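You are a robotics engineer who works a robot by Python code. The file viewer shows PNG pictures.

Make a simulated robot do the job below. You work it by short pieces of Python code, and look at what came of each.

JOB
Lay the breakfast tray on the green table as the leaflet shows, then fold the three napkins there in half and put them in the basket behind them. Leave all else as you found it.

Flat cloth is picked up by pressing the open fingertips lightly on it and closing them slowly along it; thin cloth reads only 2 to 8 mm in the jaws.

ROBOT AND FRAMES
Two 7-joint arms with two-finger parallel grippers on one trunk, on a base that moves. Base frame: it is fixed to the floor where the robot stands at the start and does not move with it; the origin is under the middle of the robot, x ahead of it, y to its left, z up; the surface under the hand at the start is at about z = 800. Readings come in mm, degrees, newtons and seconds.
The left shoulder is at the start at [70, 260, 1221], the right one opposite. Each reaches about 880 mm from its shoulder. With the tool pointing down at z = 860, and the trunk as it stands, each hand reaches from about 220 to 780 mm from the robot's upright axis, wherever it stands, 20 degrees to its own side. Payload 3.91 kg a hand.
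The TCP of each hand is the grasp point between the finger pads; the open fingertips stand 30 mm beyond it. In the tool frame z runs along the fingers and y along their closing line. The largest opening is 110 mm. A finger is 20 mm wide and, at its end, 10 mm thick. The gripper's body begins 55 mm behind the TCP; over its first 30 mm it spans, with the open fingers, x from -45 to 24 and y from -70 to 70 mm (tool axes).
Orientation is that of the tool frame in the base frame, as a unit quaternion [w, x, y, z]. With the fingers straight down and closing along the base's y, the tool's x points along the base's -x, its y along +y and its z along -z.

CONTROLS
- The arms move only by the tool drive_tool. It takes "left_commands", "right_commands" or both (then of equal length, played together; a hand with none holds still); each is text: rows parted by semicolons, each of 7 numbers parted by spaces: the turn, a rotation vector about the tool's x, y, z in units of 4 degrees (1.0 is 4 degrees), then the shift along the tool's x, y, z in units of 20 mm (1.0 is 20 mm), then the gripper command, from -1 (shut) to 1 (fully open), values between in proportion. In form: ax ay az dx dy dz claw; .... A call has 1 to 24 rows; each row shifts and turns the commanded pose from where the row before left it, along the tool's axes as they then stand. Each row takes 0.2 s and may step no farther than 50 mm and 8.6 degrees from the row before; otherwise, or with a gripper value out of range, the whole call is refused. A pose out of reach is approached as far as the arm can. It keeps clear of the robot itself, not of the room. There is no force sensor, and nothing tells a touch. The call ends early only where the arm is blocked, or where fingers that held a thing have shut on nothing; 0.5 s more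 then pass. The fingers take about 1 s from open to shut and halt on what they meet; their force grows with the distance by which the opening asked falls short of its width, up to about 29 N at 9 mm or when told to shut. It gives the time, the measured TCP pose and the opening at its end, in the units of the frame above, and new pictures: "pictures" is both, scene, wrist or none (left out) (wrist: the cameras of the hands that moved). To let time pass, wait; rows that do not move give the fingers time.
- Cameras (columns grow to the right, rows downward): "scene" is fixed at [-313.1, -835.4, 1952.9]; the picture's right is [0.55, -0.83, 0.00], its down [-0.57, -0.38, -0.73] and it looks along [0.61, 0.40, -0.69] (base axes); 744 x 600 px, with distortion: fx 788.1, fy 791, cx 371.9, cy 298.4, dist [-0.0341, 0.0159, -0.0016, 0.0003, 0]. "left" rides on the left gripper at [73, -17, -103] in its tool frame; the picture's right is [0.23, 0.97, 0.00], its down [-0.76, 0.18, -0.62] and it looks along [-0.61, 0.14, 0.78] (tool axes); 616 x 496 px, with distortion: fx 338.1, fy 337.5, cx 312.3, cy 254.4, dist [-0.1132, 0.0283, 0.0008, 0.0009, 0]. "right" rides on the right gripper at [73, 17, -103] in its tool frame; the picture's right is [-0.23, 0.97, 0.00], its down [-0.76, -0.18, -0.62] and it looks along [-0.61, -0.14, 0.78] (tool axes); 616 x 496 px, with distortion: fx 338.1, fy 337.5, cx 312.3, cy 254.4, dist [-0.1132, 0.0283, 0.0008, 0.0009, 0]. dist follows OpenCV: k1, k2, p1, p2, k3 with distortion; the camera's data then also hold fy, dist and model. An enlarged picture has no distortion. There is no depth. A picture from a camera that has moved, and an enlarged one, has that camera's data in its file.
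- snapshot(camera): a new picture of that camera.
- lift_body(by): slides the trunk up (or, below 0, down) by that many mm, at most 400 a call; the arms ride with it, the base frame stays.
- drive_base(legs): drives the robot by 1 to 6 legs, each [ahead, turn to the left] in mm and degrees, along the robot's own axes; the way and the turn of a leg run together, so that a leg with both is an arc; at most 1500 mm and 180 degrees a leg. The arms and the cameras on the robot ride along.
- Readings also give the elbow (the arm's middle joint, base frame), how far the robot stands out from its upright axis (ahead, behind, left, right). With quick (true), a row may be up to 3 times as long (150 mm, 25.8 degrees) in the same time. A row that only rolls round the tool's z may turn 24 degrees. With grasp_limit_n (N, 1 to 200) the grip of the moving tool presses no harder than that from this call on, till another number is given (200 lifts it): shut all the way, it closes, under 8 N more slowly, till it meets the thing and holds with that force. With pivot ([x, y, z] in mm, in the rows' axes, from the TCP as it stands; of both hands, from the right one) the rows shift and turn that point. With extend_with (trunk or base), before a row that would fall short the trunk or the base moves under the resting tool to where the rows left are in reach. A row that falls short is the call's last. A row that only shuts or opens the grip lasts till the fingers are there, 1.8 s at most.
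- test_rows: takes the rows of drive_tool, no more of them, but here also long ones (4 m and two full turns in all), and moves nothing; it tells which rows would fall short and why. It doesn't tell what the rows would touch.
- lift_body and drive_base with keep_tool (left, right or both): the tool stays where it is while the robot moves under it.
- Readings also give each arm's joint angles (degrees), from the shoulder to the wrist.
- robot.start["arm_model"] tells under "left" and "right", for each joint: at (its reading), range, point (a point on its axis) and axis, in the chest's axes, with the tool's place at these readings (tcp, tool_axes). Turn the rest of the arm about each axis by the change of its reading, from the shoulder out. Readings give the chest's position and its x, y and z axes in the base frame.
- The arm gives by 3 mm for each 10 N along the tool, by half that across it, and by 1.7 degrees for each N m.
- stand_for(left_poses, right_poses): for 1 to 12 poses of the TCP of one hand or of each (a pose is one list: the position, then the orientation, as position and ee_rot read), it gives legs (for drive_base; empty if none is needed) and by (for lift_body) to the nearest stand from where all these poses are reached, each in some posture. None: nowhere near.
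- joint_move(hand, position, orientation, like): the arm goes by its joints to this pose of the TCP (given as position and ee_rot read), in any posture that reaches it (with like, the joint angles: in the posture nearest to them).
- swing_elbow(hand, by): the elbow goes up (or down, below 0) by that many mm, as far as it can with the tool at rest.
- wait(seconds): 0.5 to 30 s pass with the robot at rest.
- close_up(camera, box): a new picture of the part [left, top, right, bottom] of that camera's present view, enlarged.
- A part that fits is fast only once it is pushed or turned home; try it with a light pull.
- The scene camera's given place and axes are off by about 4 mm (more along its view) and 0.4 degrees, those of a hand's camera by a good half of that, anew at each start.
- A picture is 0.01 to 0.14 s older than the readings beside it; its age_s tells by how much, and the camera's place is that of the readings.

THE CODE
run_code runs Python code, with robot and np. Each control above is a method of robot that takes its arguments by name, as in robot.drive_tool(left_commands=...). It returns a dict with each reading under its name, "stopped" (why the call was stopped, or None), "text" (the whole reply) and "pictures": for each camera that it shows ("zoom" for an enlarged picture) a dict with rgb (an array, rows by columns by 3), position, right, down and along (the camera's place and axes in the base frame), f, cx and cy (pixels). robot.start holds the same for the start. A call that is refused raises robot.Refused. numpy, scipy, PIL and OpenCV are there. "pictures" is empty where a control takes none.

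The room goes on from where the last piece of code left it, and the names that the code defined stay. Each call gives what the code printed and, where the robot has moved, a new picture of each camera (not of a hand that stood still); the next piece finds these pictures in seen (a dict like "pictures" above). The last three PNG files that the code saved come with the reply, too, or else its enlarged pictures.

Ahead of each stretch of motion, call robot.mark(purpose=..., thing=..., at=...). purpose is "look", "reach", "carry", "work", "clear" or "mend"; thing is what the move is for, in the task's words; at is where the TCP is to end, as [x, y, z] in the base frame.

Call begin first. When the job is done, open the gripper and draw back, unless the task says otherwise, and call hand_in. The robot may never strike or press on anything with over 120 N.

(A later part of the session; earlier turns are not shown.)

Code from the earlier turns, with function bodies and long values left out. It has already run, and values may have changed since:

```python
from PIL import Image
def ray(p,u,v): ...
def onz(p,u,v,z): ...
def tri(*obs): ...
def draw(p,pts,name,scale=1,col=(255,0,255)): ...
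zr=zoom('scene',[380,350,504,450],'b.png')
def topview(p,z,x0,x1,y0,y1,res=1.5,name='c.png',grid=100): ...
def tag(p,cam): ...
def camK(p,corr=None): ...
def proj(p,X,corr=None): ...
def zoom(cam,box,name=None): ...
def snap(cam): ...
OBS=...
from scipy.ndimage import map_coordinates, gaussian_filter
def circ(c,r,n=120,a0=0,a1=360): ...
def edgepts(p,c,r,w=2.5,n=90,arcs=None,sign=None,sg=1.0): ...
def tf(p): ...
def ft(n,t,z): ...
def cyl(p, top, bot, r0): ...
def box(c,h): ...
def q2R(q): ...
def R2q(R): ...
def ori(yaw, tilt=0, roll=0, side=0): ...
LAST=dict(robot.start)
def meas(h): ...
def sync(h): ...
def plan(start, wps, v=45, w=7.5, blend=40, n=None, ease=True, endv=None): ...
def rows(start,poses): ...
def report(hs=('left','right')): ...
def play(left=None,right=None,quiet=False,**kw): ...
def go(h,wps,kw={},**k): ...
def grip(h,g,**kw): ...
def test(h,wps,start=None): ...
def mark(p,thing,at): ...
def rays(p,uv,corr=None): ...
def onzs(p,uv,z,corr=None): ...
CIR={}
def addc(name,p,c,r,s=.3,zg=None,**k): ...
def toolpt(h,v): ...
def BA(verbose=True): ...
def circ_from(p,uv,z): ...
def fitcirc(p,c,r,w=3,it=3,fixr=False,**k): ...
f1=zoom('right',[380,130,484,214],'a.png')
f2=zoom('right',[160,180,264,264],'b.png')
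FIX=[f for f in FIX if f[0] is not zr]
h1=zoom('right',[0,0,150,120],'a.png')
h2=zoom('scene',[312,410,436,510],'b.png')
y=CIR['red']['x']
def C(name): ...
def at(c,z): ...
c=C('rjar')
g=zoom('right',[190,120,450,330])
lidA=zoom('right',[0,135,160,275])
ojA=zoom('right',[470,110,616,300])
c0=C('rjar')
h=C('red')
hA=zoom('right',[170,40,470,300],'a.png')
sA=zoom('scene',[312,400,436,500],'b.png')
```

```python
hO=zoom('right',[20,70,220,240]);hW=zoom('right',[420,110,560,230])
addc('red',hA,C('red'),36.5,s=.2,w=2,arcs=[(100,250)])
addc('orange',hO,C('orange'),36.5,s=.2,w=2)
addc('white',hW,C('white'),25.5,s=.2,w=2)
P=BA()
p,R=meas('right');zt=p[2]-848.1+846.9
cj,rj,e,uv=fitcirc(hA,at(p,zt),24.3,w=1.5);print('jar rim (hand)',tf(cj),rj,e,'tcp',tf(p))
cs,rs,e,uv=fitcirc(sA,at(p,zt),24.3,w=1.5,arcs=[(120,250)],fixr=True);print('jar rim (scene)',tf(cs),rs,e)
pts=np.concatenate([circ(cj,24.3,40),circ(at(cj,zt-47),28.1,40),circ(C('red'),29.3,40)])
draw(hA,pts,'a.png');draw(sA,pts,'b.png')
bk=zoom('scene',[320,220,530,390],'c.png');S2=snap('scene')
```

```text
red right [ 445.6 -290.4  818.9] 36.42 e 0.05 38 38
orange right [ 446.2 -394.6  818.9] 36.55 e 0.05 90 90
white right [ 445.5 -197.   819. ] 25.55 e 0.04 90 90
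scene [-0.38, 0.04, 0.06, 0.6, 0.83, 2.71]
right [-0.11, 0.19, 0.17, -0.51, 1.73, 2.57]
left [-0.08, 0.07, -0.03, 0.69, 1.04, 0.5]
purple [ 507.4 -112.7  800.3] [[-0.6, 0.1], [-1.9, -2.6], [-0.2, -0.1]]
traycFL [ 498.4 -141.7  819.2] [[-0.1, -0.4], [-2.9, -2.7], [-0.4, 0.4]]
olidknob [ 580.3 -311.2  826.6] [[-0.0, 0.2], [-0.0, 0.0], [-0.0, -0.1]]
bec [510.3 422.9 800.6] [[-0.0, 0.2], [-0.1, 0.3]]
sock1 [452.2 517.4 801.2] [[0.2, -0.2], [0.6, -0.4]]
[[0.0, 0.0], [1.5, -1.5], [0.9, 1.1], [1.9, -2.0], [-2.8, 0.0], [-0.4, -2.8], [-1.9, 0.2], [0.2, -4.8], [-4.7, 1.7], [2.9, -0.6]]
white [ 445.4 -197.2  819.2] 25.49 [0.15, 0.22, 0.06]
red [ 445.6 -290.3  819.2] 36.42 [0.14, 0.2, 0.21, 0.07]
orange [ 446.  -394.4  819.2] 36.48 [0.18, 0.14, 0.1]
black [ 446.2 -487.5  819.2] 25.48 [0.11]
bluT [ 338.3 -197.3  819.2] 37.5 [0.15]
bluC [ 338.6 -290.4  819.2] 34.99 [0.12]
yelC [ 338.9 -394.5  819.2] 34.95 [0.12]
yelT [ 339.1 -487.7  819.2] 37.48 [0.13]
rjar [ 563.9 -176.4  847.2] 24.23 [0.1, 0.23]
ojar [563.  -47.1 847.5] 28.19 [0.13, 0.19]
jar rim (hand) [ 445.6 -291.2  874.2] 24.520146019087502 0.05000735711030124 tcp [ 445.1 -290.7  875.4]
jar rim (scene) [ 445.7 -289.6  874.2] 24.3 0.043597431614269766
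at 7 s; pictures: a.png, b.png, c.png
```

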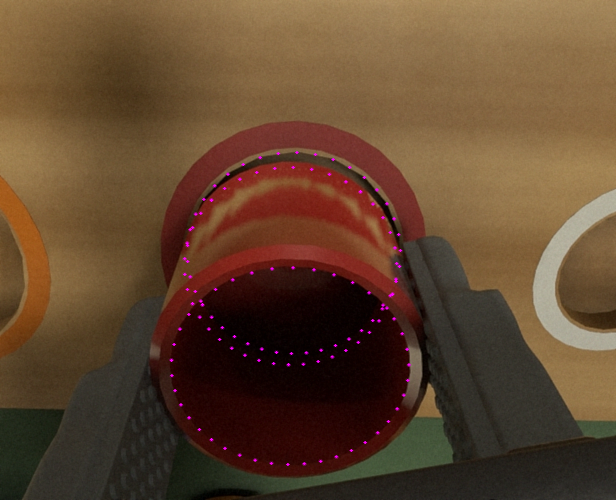

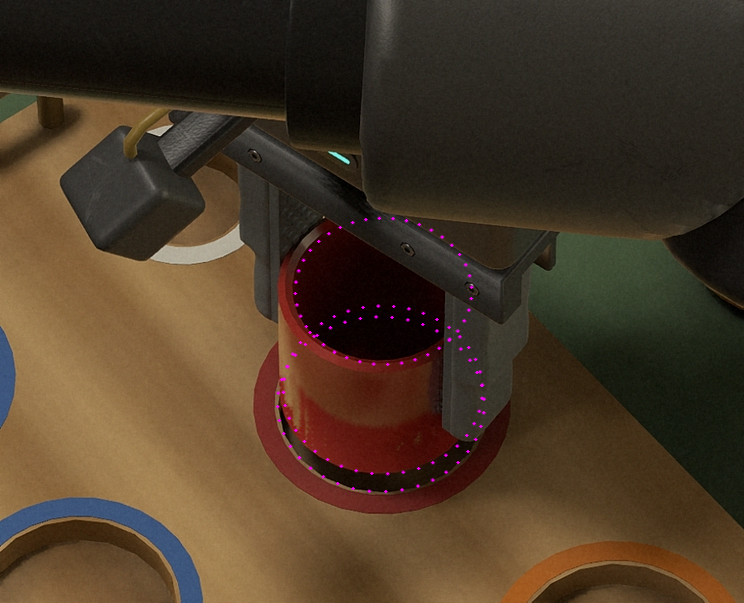

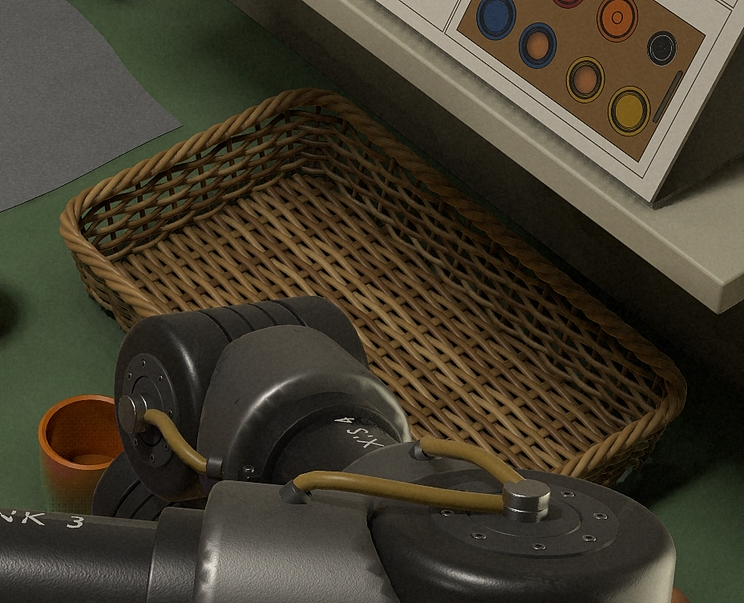

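```python
c=C('orange')
draw(hO,np.concatenate([circ(at(c,z),29.3,50) for z in (819.2,809.2,807.2)]),'a.png',scale=1.5)
c=C('white')
draw(hW,np.concatenate([circ(at(c,z),18.3,40) for z in (819.2,809.2,807.2)]),'b.png',scale=1.5)
```

```text
at 7 s; pictures: a.png, b.png
```

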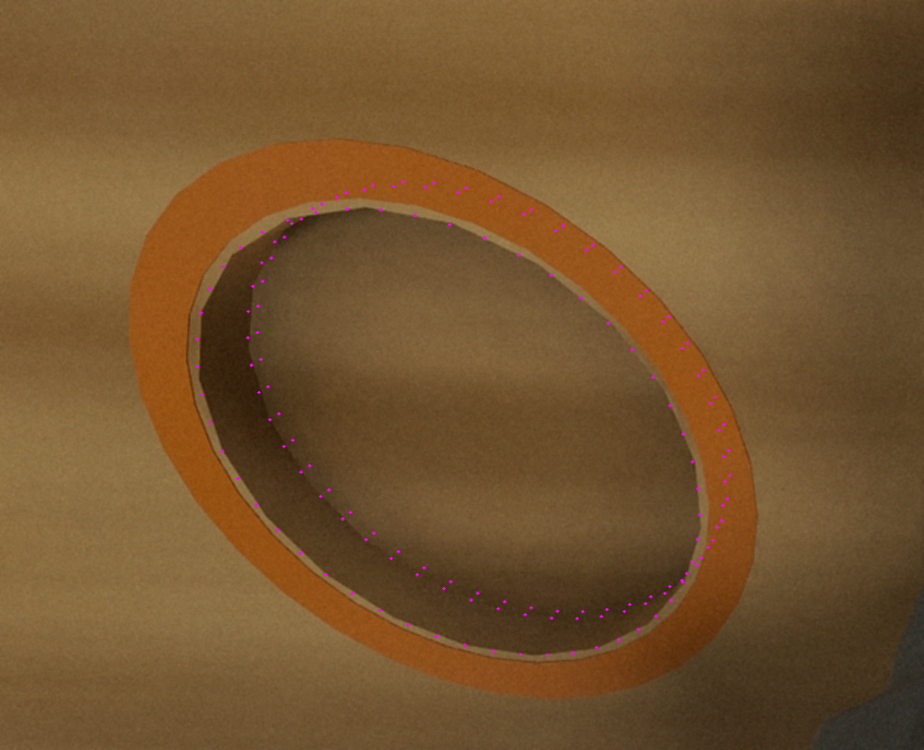

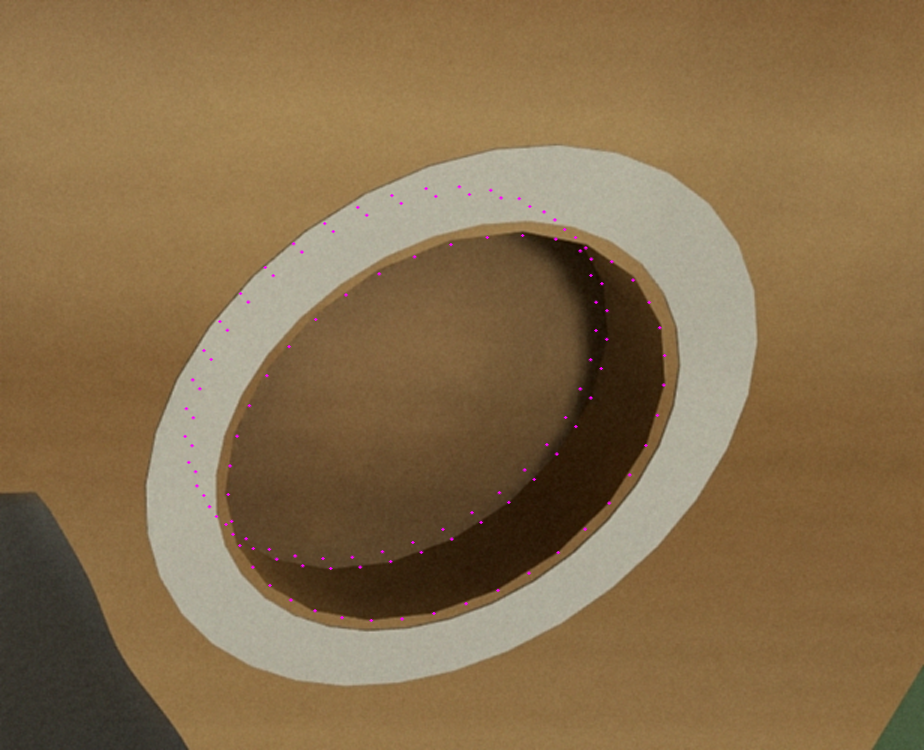

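```python
h=C('red')
go('right',[(at(h,857.6)+ft(.1,.2,0),None,0,10)])
hA=zoom('right',[170,40,470,300],'a.png')
sA=zoom('scene',[312,400,436,500],'b.png')
p,R=meas('right');zt=857.2
cj,rj,e,uv=fitcirc(hA,at(p,zt),24.3,w=1.5);print('jar rim (hand)',tf(cj),rj,e,'tcp',tf(p))
print(tf(fitcirc(hA,C('red'),36.5,w=2,arcs=[(100,250)],fixr=True)[0]))
print(tf(fitcirc(ojA,C('ojar'),28.2,w=1.5,fixr=True)[0]))
```

```text
right ntz [ 445.7 -290.2  857.9] err [-0.  -0.   0.3] rot err 0.26 grip 54.5 elbow [ 409.8 -500.2 1220. ] J [95.6, 68.9, -123.5, 130.1, -66.6, -16.0, 150.6]
jar rim (hand) [ 446.  -290.5  857.2] 24.447420241166466 0.04975736998733282 tcp [ 445.7 -290.2  857.9]
[ 445.5 -289.9  819.2]
[563.5 -46.4 847.5]
at 8 s; pictures: scene, right, a.png, b.png
```

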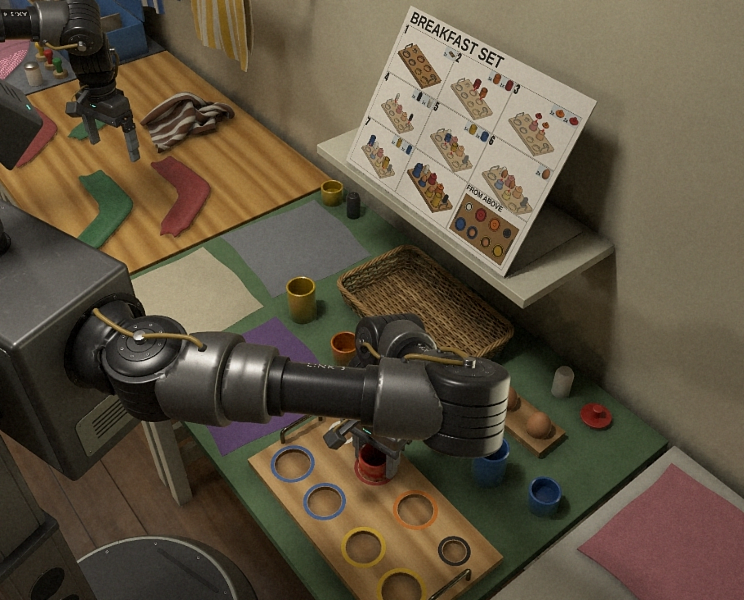

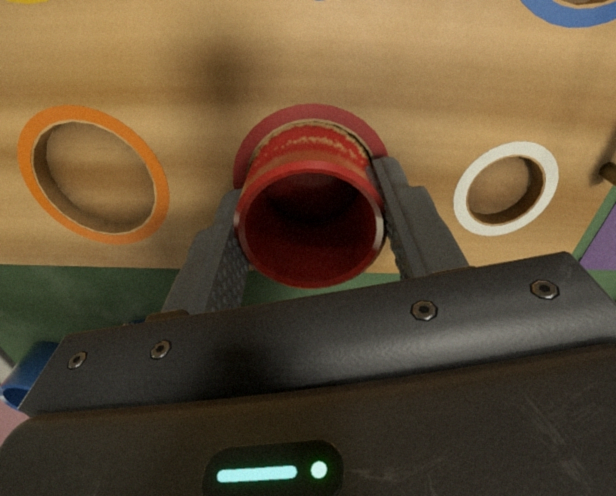

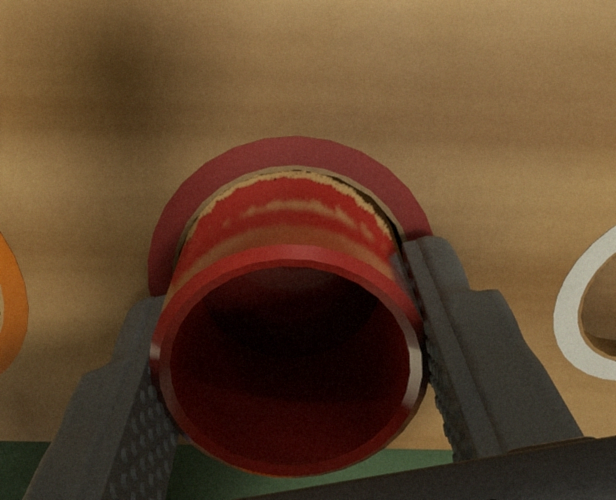

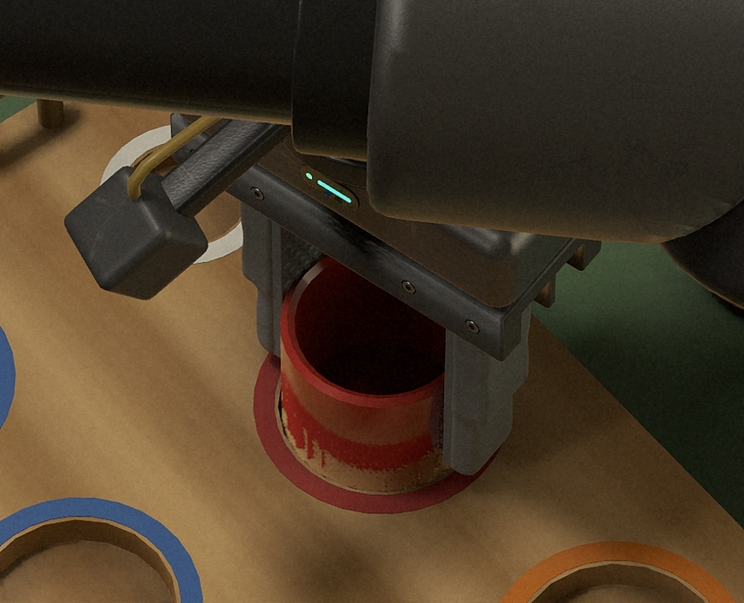

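```python
h=C('red');c=(C('ojar')+ft(563.5,-46.4,847.5))/2
mark('clear','red jar',at(h,905))
grip('right',76,quiet=True)
mark('reach','orange jar',at(c,848))
go('right',[(at(h,908),None,76,30),(at(c,908),ori(25),76),(at(c,848),None,76,25)],blend=22)
g=zoom('right',[190,120,450,330],'a.png')
cc=fitcirc(g,c,24.3,w=1.5);print(tf(cc[0]),cc[1:3])
yT=zoom('right',[450,100,616,330])
assert np.linalg.norm(cc[0][:2]-meas('right')[0][:2])<2
grip('right',0,grasp_limit_n=15)
assert 52<LAST['right_grip_width']<57
h=C('orange')
mark('carry','orange jar',at(h,858))
go('right',[(at(c,915),None,0,35),(ft(520,-330,915),ori(15),0),(at(h,905),None,0),(at(h,875),None,0,25)],blend=30)
hA=zoom('right',[170,40,470,300],'b.png')
p,R=meas('right');zt=p[2]-.8
cj,rj,e,uv=fitcirc(hA,at(p,zt),24.3,w=1.5);print('jar rim (hand)',tf(cj),rj,e,'tcp',tf(p))
print(tf(fitcirc(hA,h,36.5,w=2,arcs=[(100,250)],fixr=True)[0]))
```

```text
right ntz [563.5 -45.8 847.7] err [ 0.2  1.  -0.3] rot err 0.23 grip 76.4 elbow [ 527.3 -251.4 1222. ] J [92.9, 26.6, -118.3, 97.0, -62.8, -0.4, 152.7]
[563.3 -48.3 847.5] (np.float64(24.261502479046506), 0.05103242831989441)
Traceback (most recent call last):
  File "code23", line 10, in <module>
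    assert np.linalg.norm(cc[0][:2]-meas('right')[0][:2])<2
           ^^^^^^^^^^^^^^^^^^^^^^^^^^^^^^^^^^^^^^^^^^^^^^^^
AssertionError
at 11 s; pictures: scene, right, a.png
```

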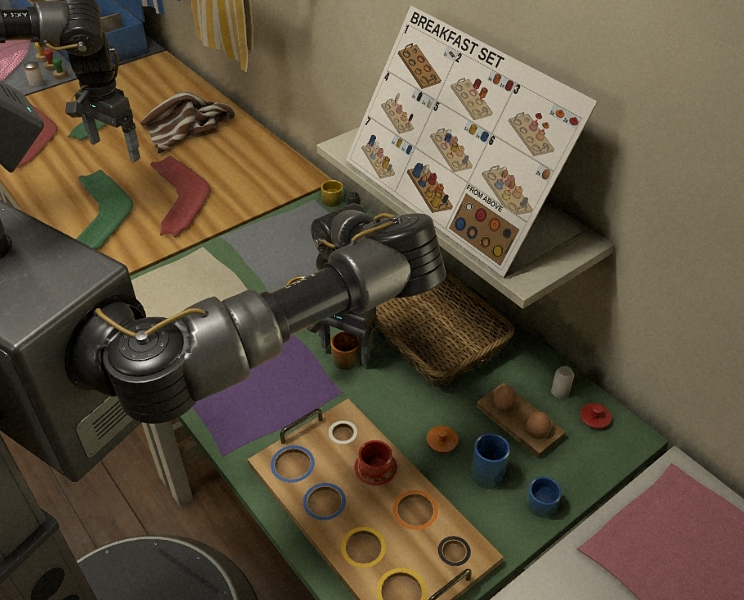

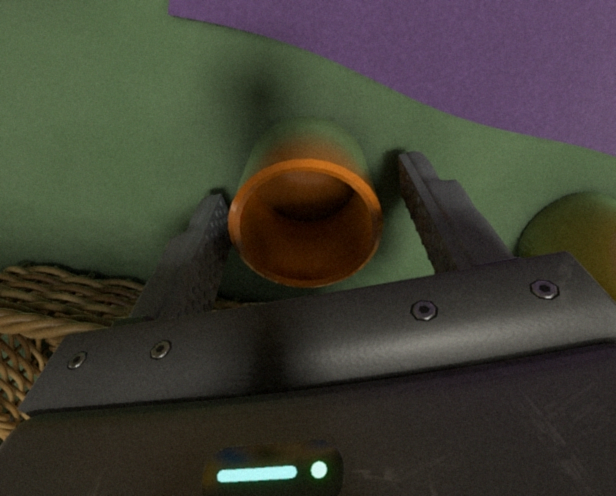

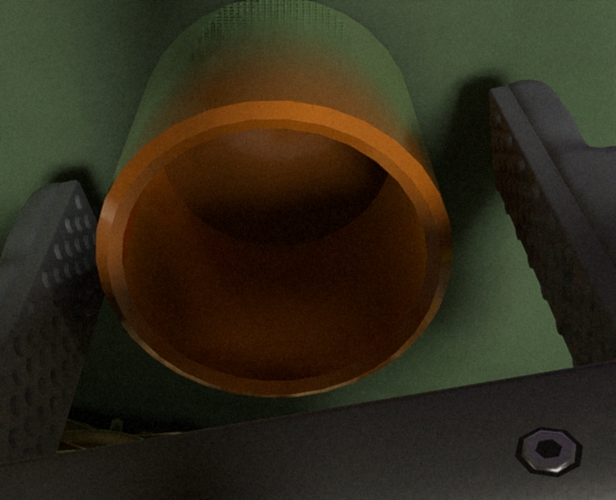

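```python
grip('right',0,grasp_limit_n=15)
assert 52<LAST['right_grip_width']<57
h=C('orange')
mark('carry','orange jar',at(h,858))
go('right',[(at(c,922),None,0,35),(ft(490,-330,922),ori(15),0),(at(h,912),None,0),(at(h,875),None,0,25)],blend=30)
hA=zoom('right',[170,40,470,300],'b.png')
p,R=meas('right');zt=p[2]-.8
cj,rj,e,uv=fitcirc(hA,at(p,zt),24.3,w=1.5);print('jar rim (hand)',tf(cj),rj,e,'tcp',tf(p))
print(tf(fitcirc(hA,h,36.5,w=2,arcs=[(100,250)],fixr=True)[0]))
```

```text
right ntz [563.5 -46.4 848.2] err [0.2 0.3 0.2] rot err 0.20 grip 54.7 elbow [ 527.3 -251.4 1222. ] J [93.0, 26.6, -118.3, 97.0, -63.0, -0.4, 152.8]
right ntz [ 445.2 -395.2  874.7] err [-0.8 -0.8 -0.3] rot err 0.08 grip 54.7 elbow [ 308.3 -568.8 1215. ] J [104.3, 87.8, -124.6, 123.9, -72.6, -10.7, 127.6]
jar rim (hand) [ 444.8 -395.8  873.9] 24.345365359310037 0.04909813273652652 tcp [ 445.2 -395.2  874.7]
[ 445.9 -394.9  819.2]
at 16 s; pictures: scene, right, b.png
```

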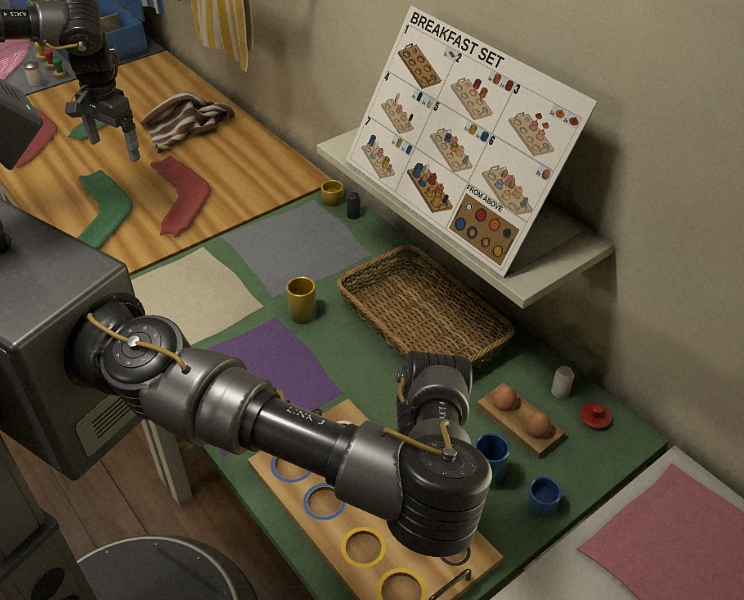

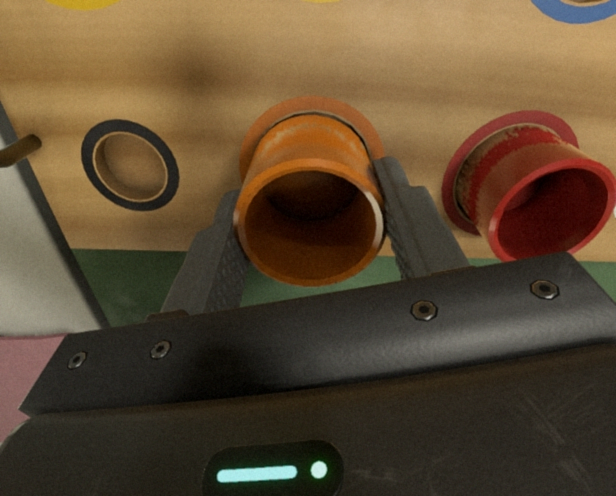

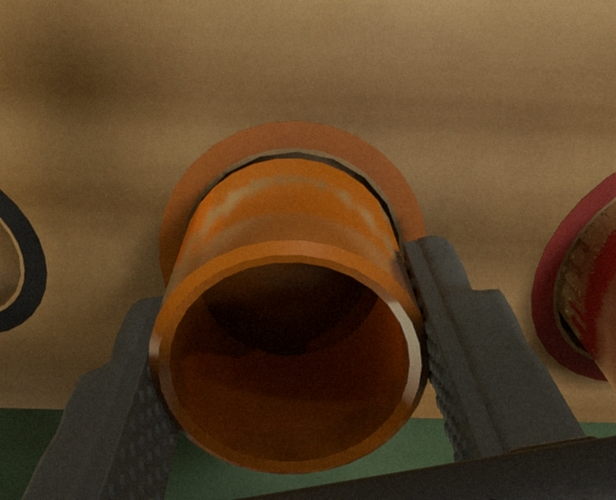

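```python
S3=snap('scene');nap=zoom('scene',[120,180,400,470]);bk2=zoom('scene',[320,220,530,390])
hB=zoom('right',[60,100,210,225]);addc('black',hB,C('black'),25.5,s=.2,w=2)
h=C('orange')
go('right',[(at(h,871)+ft(.7,.2,0),None,0,8),(at(h,857.6)+ft(.7,.2,0),None,0,10)],blend=0)
hA=zoom('right',[170,40,470,300],'a.png')
p,R=meas('right');zt=857.2
cj,rj,e,uv=fitcirc(hA,at(p,zt),24.3,w=1.5);print('jar rim (hand)',tf(cj),rj,e,'tcp',tf(p))
print(tf(fitcirc(hA,h,36.5,w=2,arcs=[(100,250)],fixr=True)[0]))
OJ=cj.copy()
l1=zoom('scene',[400,395,494,471],'b.png');l2=zoom('scene',[535,355,629,440],'c.png')
```

```text
black right [ 445.9 -488.1  819.2] 25.55 e 0.05 90 90
right ntz [ 447.  -394.7  858.3] err [ 0.3 -0.5  0.7] rot err 0.19 grip 54.7 elbow [ 315.6 -565.3 1214. ] J [101.5, 86.5, -125.9, 122.1, -68.6, -12.0, 126.6]
jar rim (hand) [ 446.5 -395.4  857.2] 24.333238931305974 0.04704741358762021 tcp [ 447.  -394.7  858.3]
[ 446.2 -394.2  819.2]
at 17 s; pictures: scene, right, a.png, b.png, c.png
```

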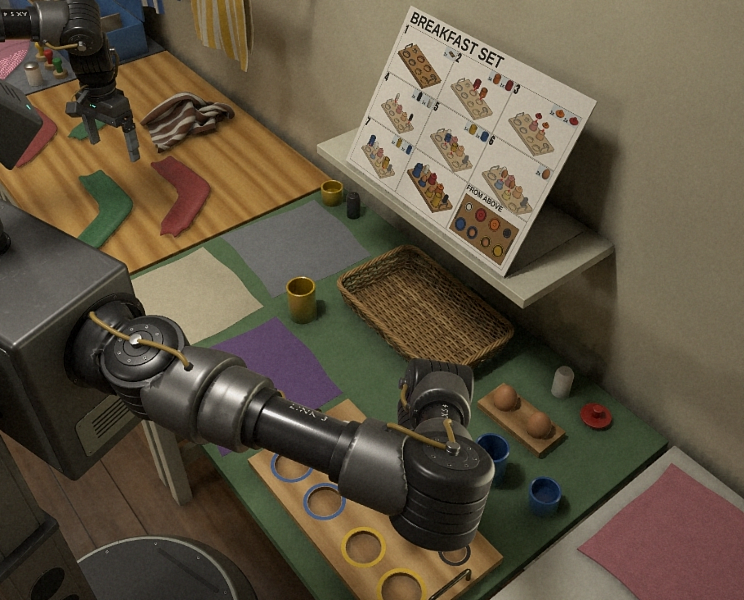

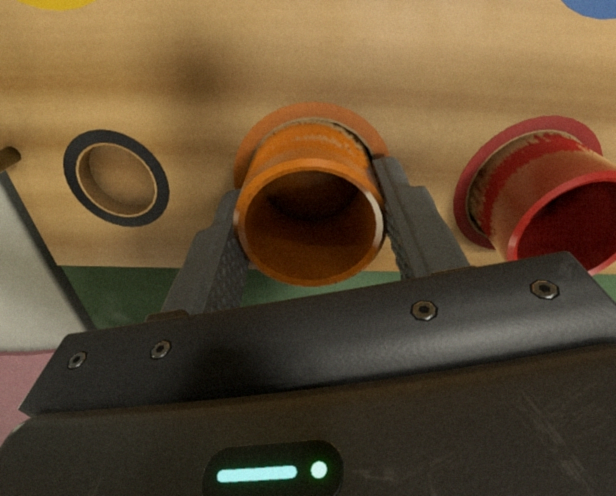

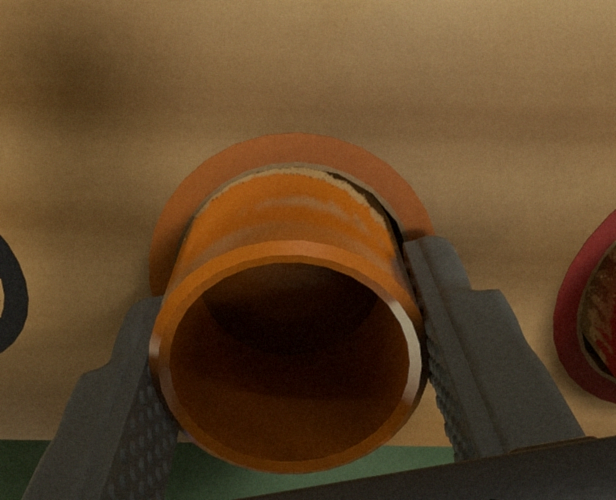

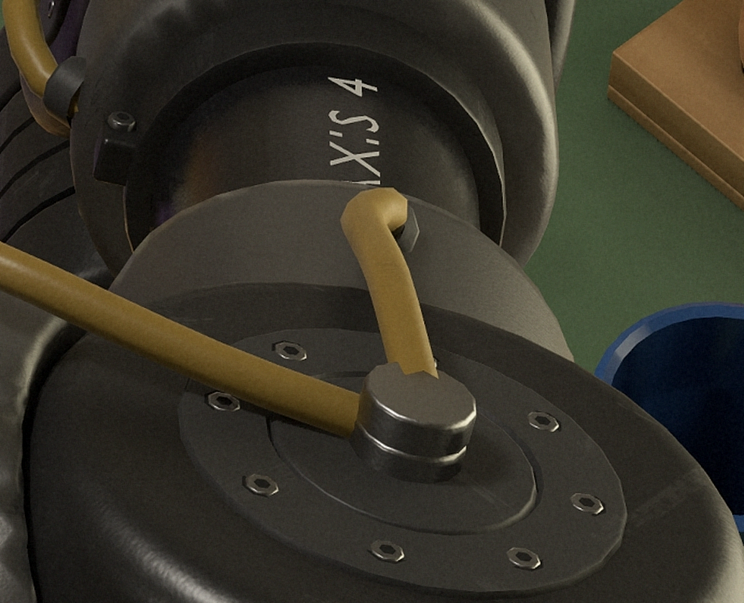

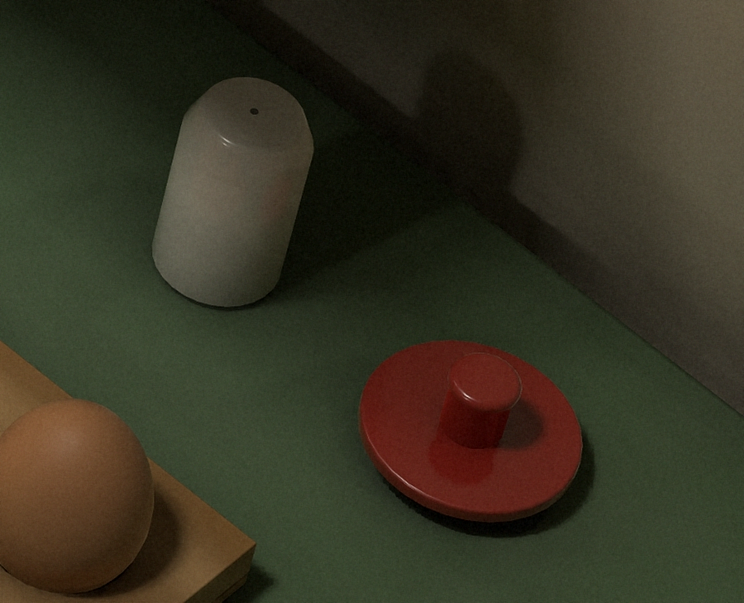

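```python
OBS['olidknob'].append((lidA,112,347,3))
P=BA(False);k=P['olidknob'];print(tf(k))
pts=np.concatenate([circ(at(k,k[2]-.5),9,24),circ(at(k,808),9,24),circ(at(k,808),28,50),circ(at(k,804.5),28,50)])
draw(lidA,pts,'a.png',scale=1.3);draw(zr,pts,'b.png',scale=1.3)
k2=onz(l2,486,378,k[2]);print(tf(k2))
w=onz(l2,254,111,859.2);print(tf(w))
pts=np.concatenate([circ(at(k2,k[2]-.5),9,24),circ(at(k2,808),9,24),circ(at(k2,808),28,50),circ(at(k2,804.5),28,50),circ(at(k2,799.2),23.3,50),circ(at(w,799.2),17,40),circ(at(w,850),17,40)])
draw(l2,pts,'c.png',scale=1.3)
```

```text
[ 579.9 -311.5  827.3]
[ 835.2 -445.7  827.3]
[ 831.3 -363.8  859.2]
at 17 s; pictures: a.png, b.png, c.png
```

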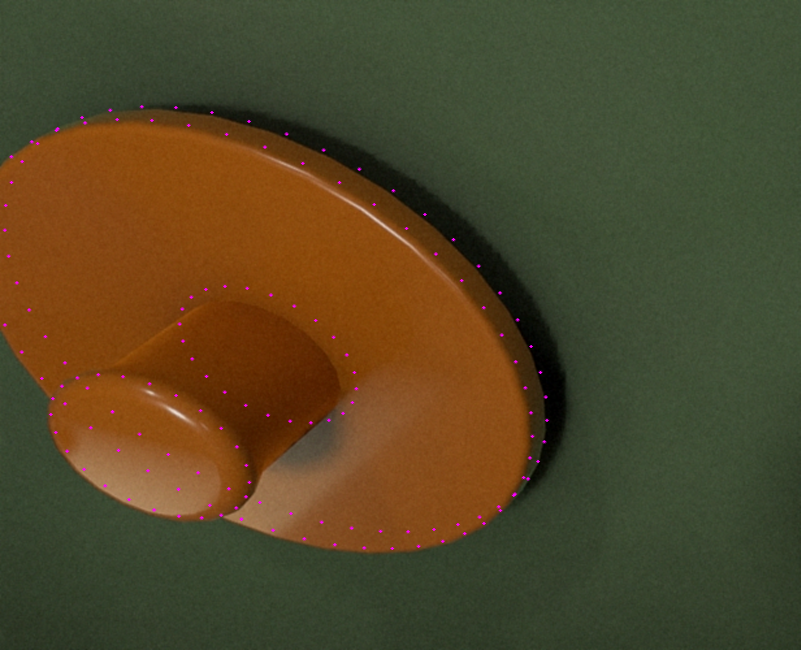

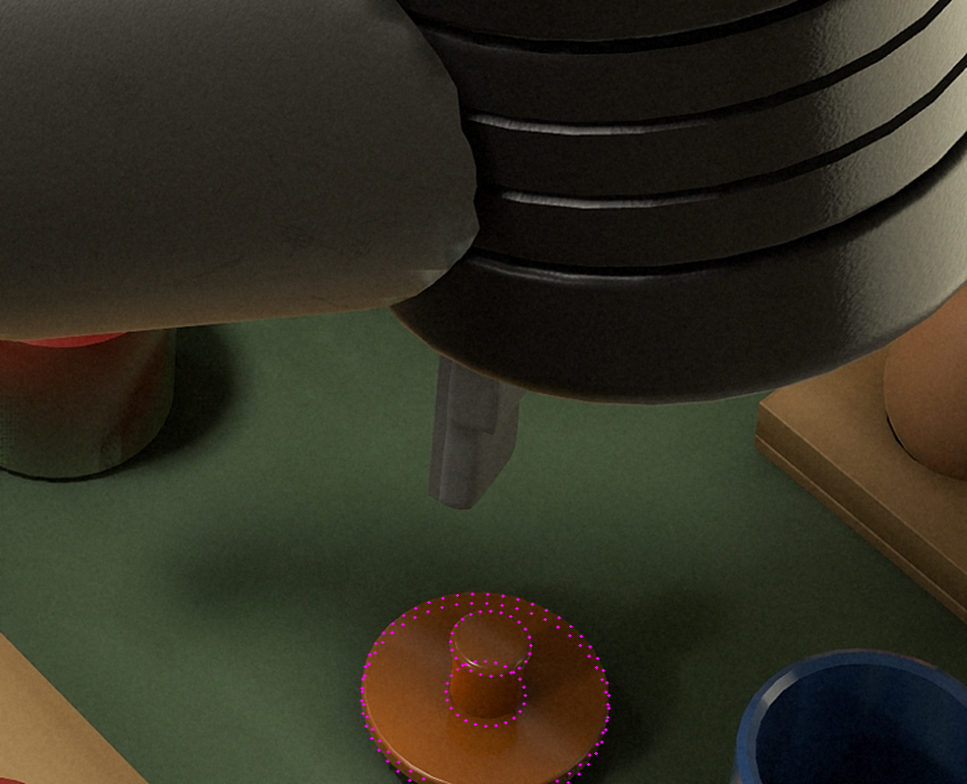

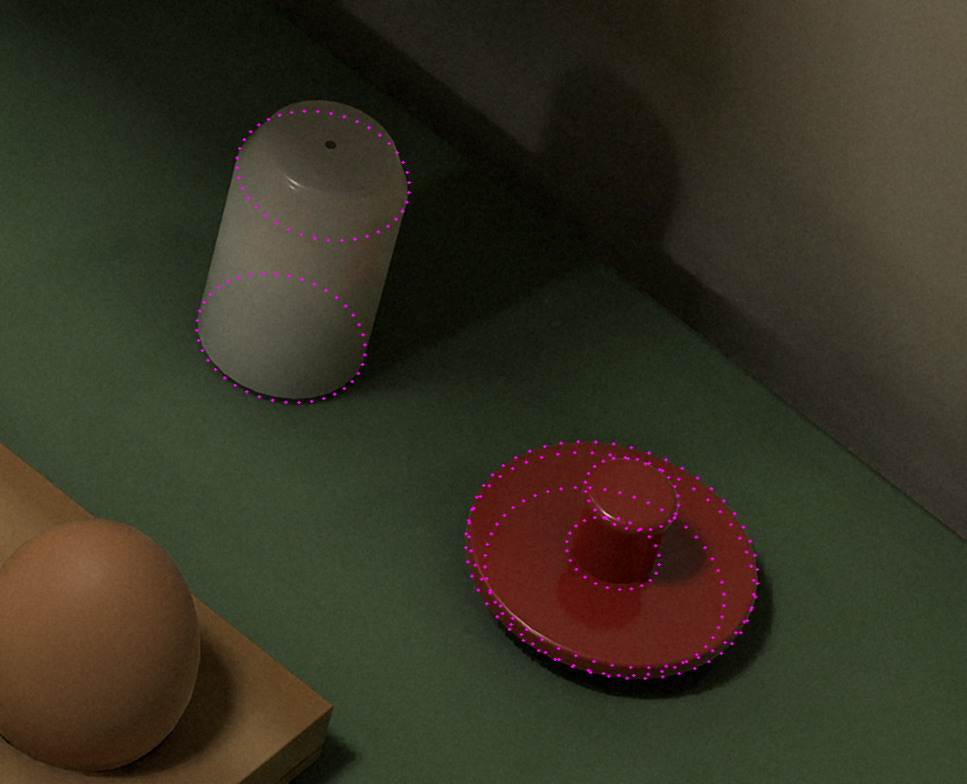

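```python
h=C('orange');c=k.copy()
mark('clear','orange jar',at(h,905))
grip('right',76,quiet=True)
mark('reach','orange lid',at(c,842))
go('right',[(at(h,905),None,76,30),(at(c,900),ori(15),44),(at(c,842),None,44,25)],blend=22)
g=zoom('right',[200,60,440,255],'a.png')
cc=fitcirc(g,at(c,809),28,w=1.5,arcs=[(-30,100),(290,359)]);print(tf(cc[0]),cc[1:3])
cc=fitcirc(g,at(c,805.5),28,w=1.5,arcs=[(120,220)],sign=[-1,0,0]);print(tf(cc[0]),cc[1:3])
draw(g,np.concatenate([circ(at(k,k[2]-1),9,24),circ(at(k,809),8,24),circ(at(k,809),28,50)]),'a.png')
bT=zoom('right',[0,120,200,330],'b.png')
sj=zoom('scene',[340,430,464,540],'c.png')
```

```text
right ntz [ 580.1 -310.4  842.1] err [0.3 1.1 0.1] rot err 0.27 grip 45.8 elbow [ 440.2 -468.  1212. ] J [91.1, 62.5, -116.8, 99.0, -64.2, -3.5, 129.1]
[ 579.4 -310.6  809. ] (np.float64(27.9377082485793), 0.051955617189431536)
[ 581.7 -310.5  805.5] (np.float64(29.12245088619739), 0.09667538652174912)
at 20 s; pictures: scene, right, a.png, b.png, c.png
```

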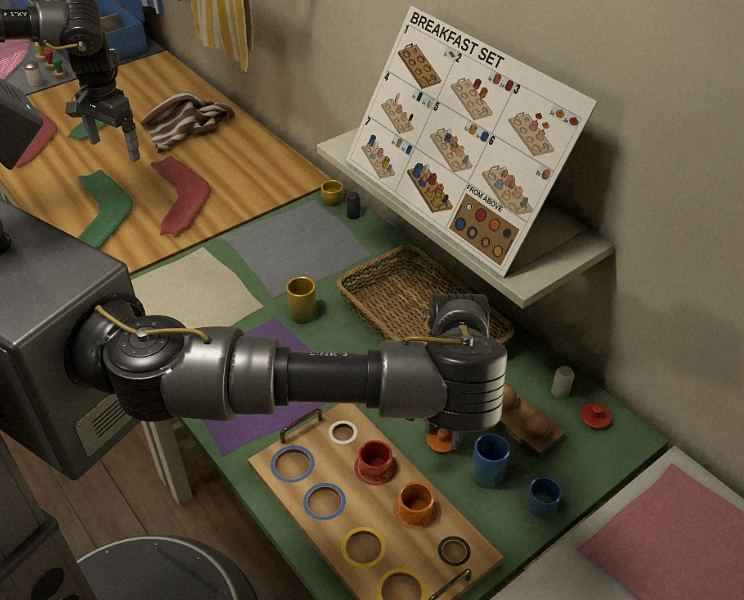

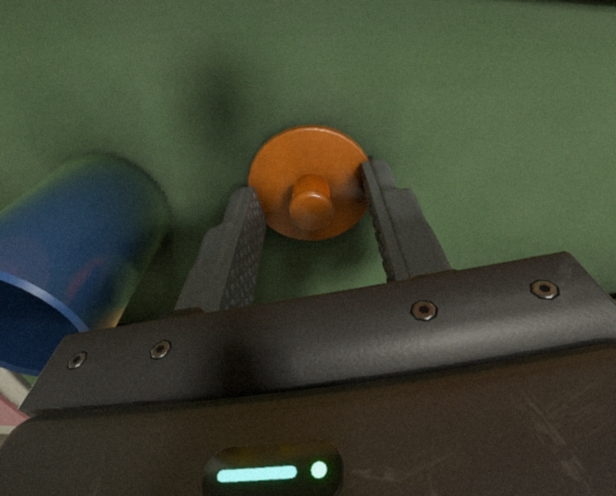

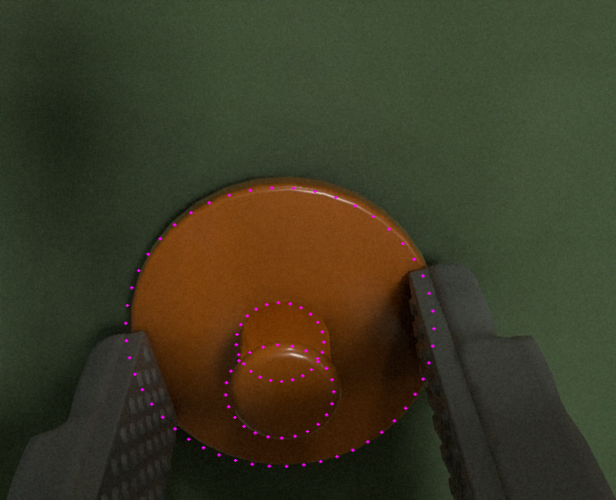

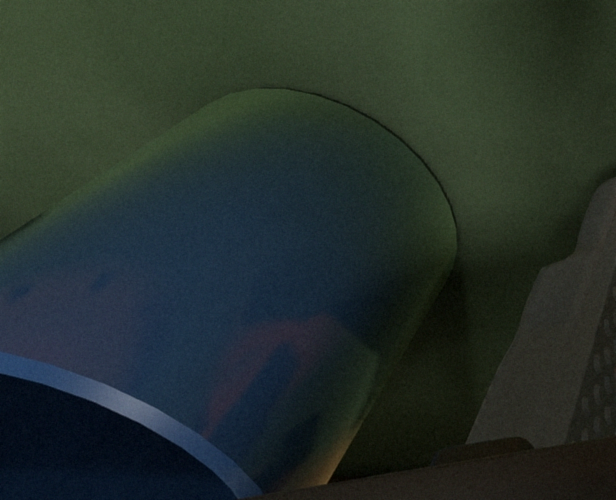

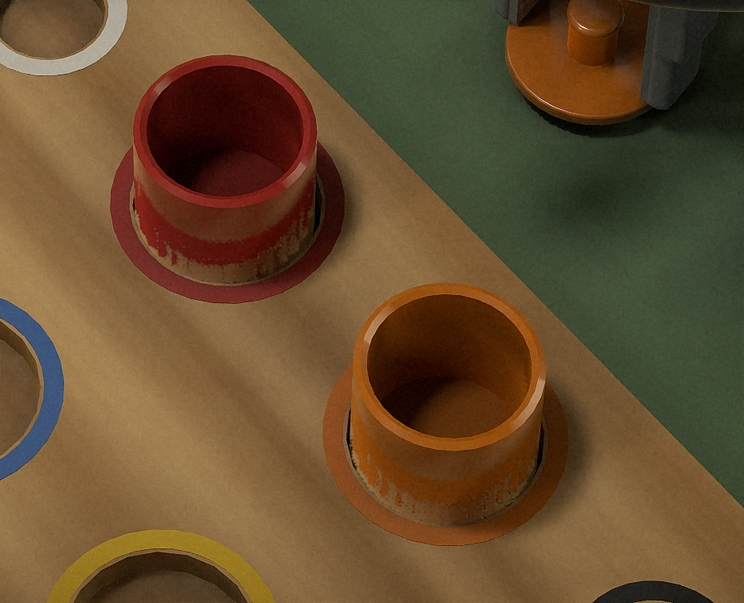

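```python
RJ=fitcirc(sj,at(C('red'),857.2),24.3,w=1.5)[0];OJ=fitcirc(sj,at(C('orange'),857.2),24.3,w=1.5)[0]
print('jars',tf(RJ),tf(OJ),'rings',tf(fitcirc(sj,C('red'),36.5,w=1.5,arcs=[(110,310)],fixr=True)[0]),tf(fitcirc(sj,C('orange'),36.5,w=1.5,arcs=[(110,310)],fixr=True)[0]))
grip('right',0,grasp_limit_n=15)
assert 12<LAST['right_grip_width']<20
mark('carry','orange lid',at(OJ,894))
go('right',[(at(c,922),None,0,35),(at(OJ,922),None,0),(at(OJ,906),None,0,20)],blend=25)
g=zoom('right',[200,60,440,255],'a.png')
p,R=meas('right');dz=p[2]-842.1
cl=fitcirc(g,at(p,809+dz),28,w=1.5,arcs=[(-30,100),(290,359)],fixr=True);print('lid',tf(cl[0]),cl[1:3],'tcp',tf(p))
draw(g,np.concatenate([circ(at(cl[0],826.3+dz),9,24),circ(cl[0],28,50),circ(at(OJ,856.2),28.1,50)]),'a.png')
sj2=zoom('scene',[350,430,474,540],'c.png')
```

```text
jars [ 445.1 -290.   857.2] [ 445.7 -394.8  857.2] rings [ 445.7 -290.7  819. ] [ 446.  -394.8  819. ]
right ntz [ 580.2 -311.3  841.7] err [ 0.4  0.2 -0.3] rot err 0.27 grip 17.0 elbow [ 439.3 -468.3 1211. ] J [91.0, 62.5, -116.7, 98.8, -64.2, -3.5, 129.0]
right ntz [ 446.3 -394.5  906.1] err [0.6 0.3 0.1] rot err 0.27 grip 17.0 elbow [ 300.1 -572.6 1215. ] J [102.3, 89.5, -114.1, 126.7, -80.3, -7.1, 130.2]
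lid [ 446.1 -394.7  873. ] (28, 0.1355169057486343) tcp [ 446.3 -394.5  906.1]
at 24 s; pictures: scene, right, a.png, c.png
```

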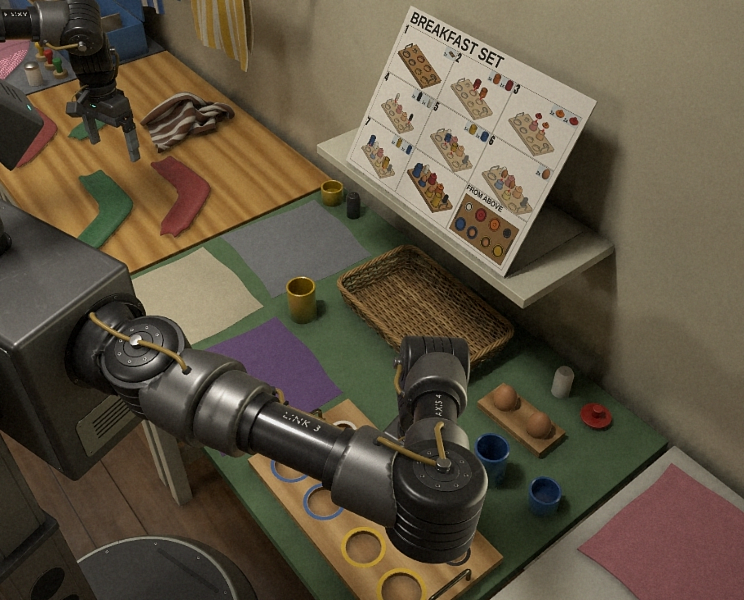

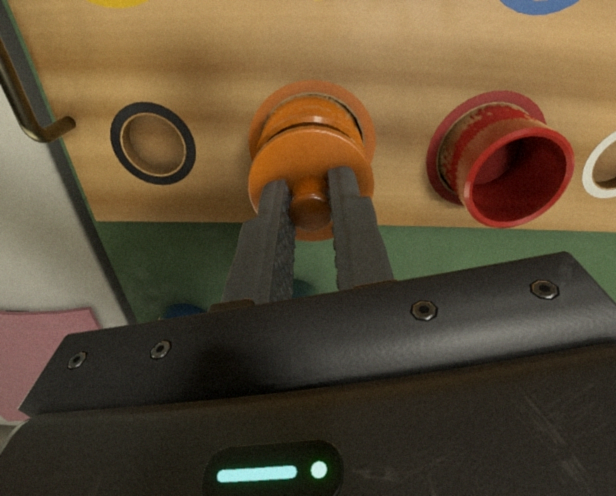

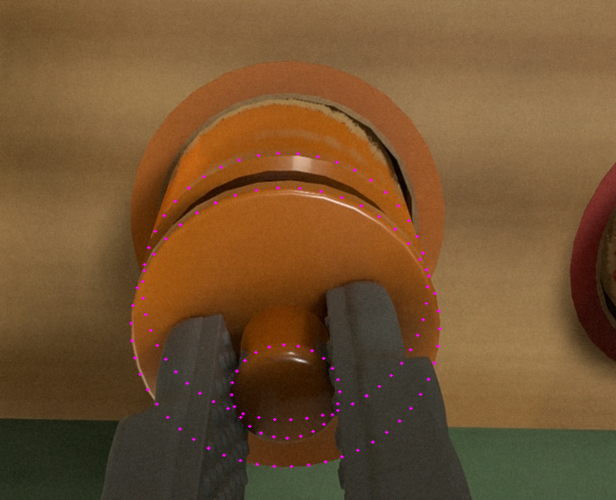

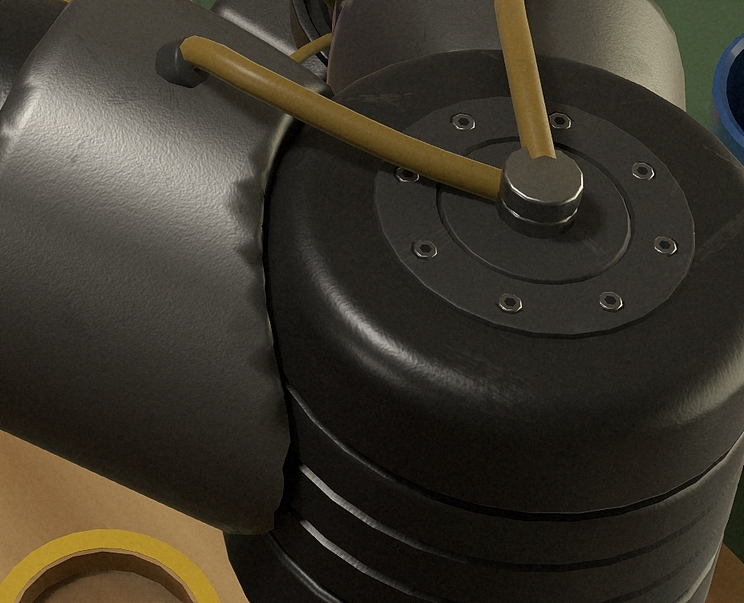

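```python
RJw=fitcirc(zoom('right',[420,80,600,240]),RJ,24.3,w=1.5)[0];print(tf(RJw))
go('right',[(at(OJ,892.8)+ft(0,0,0),None,0,6)])
g=zoom('right',[200,60,440,255],'a.png')
p,R=meas('right');dz=p[2]-842.1
cl=fitcirc(g,at(p,809+dz),28,w=1.5,arcs=[(-30,100),(290,359)],fixr=True);print('lid',tf(cl[0]),cl[1:3],'tcp',tf(p))
```

```text
[ 445.4 -289.1  857.2]
right ntz [ 445.6 -394.3  894.6] err [-0.   0.5  1.8] rot err 0.27 grip 17.0 elbow [ 302.9 -571.6 1214. ] J [100.4, 89.0, -115.2, 125.7, -77.6, -8.6, 129.3]
lid [ 445.8 -394.4  861.5] (28, 0.09095520080598973) tcp [ 445.6 -394.3  894.6]
at 25 s; pictures: scene, right, a.png
```

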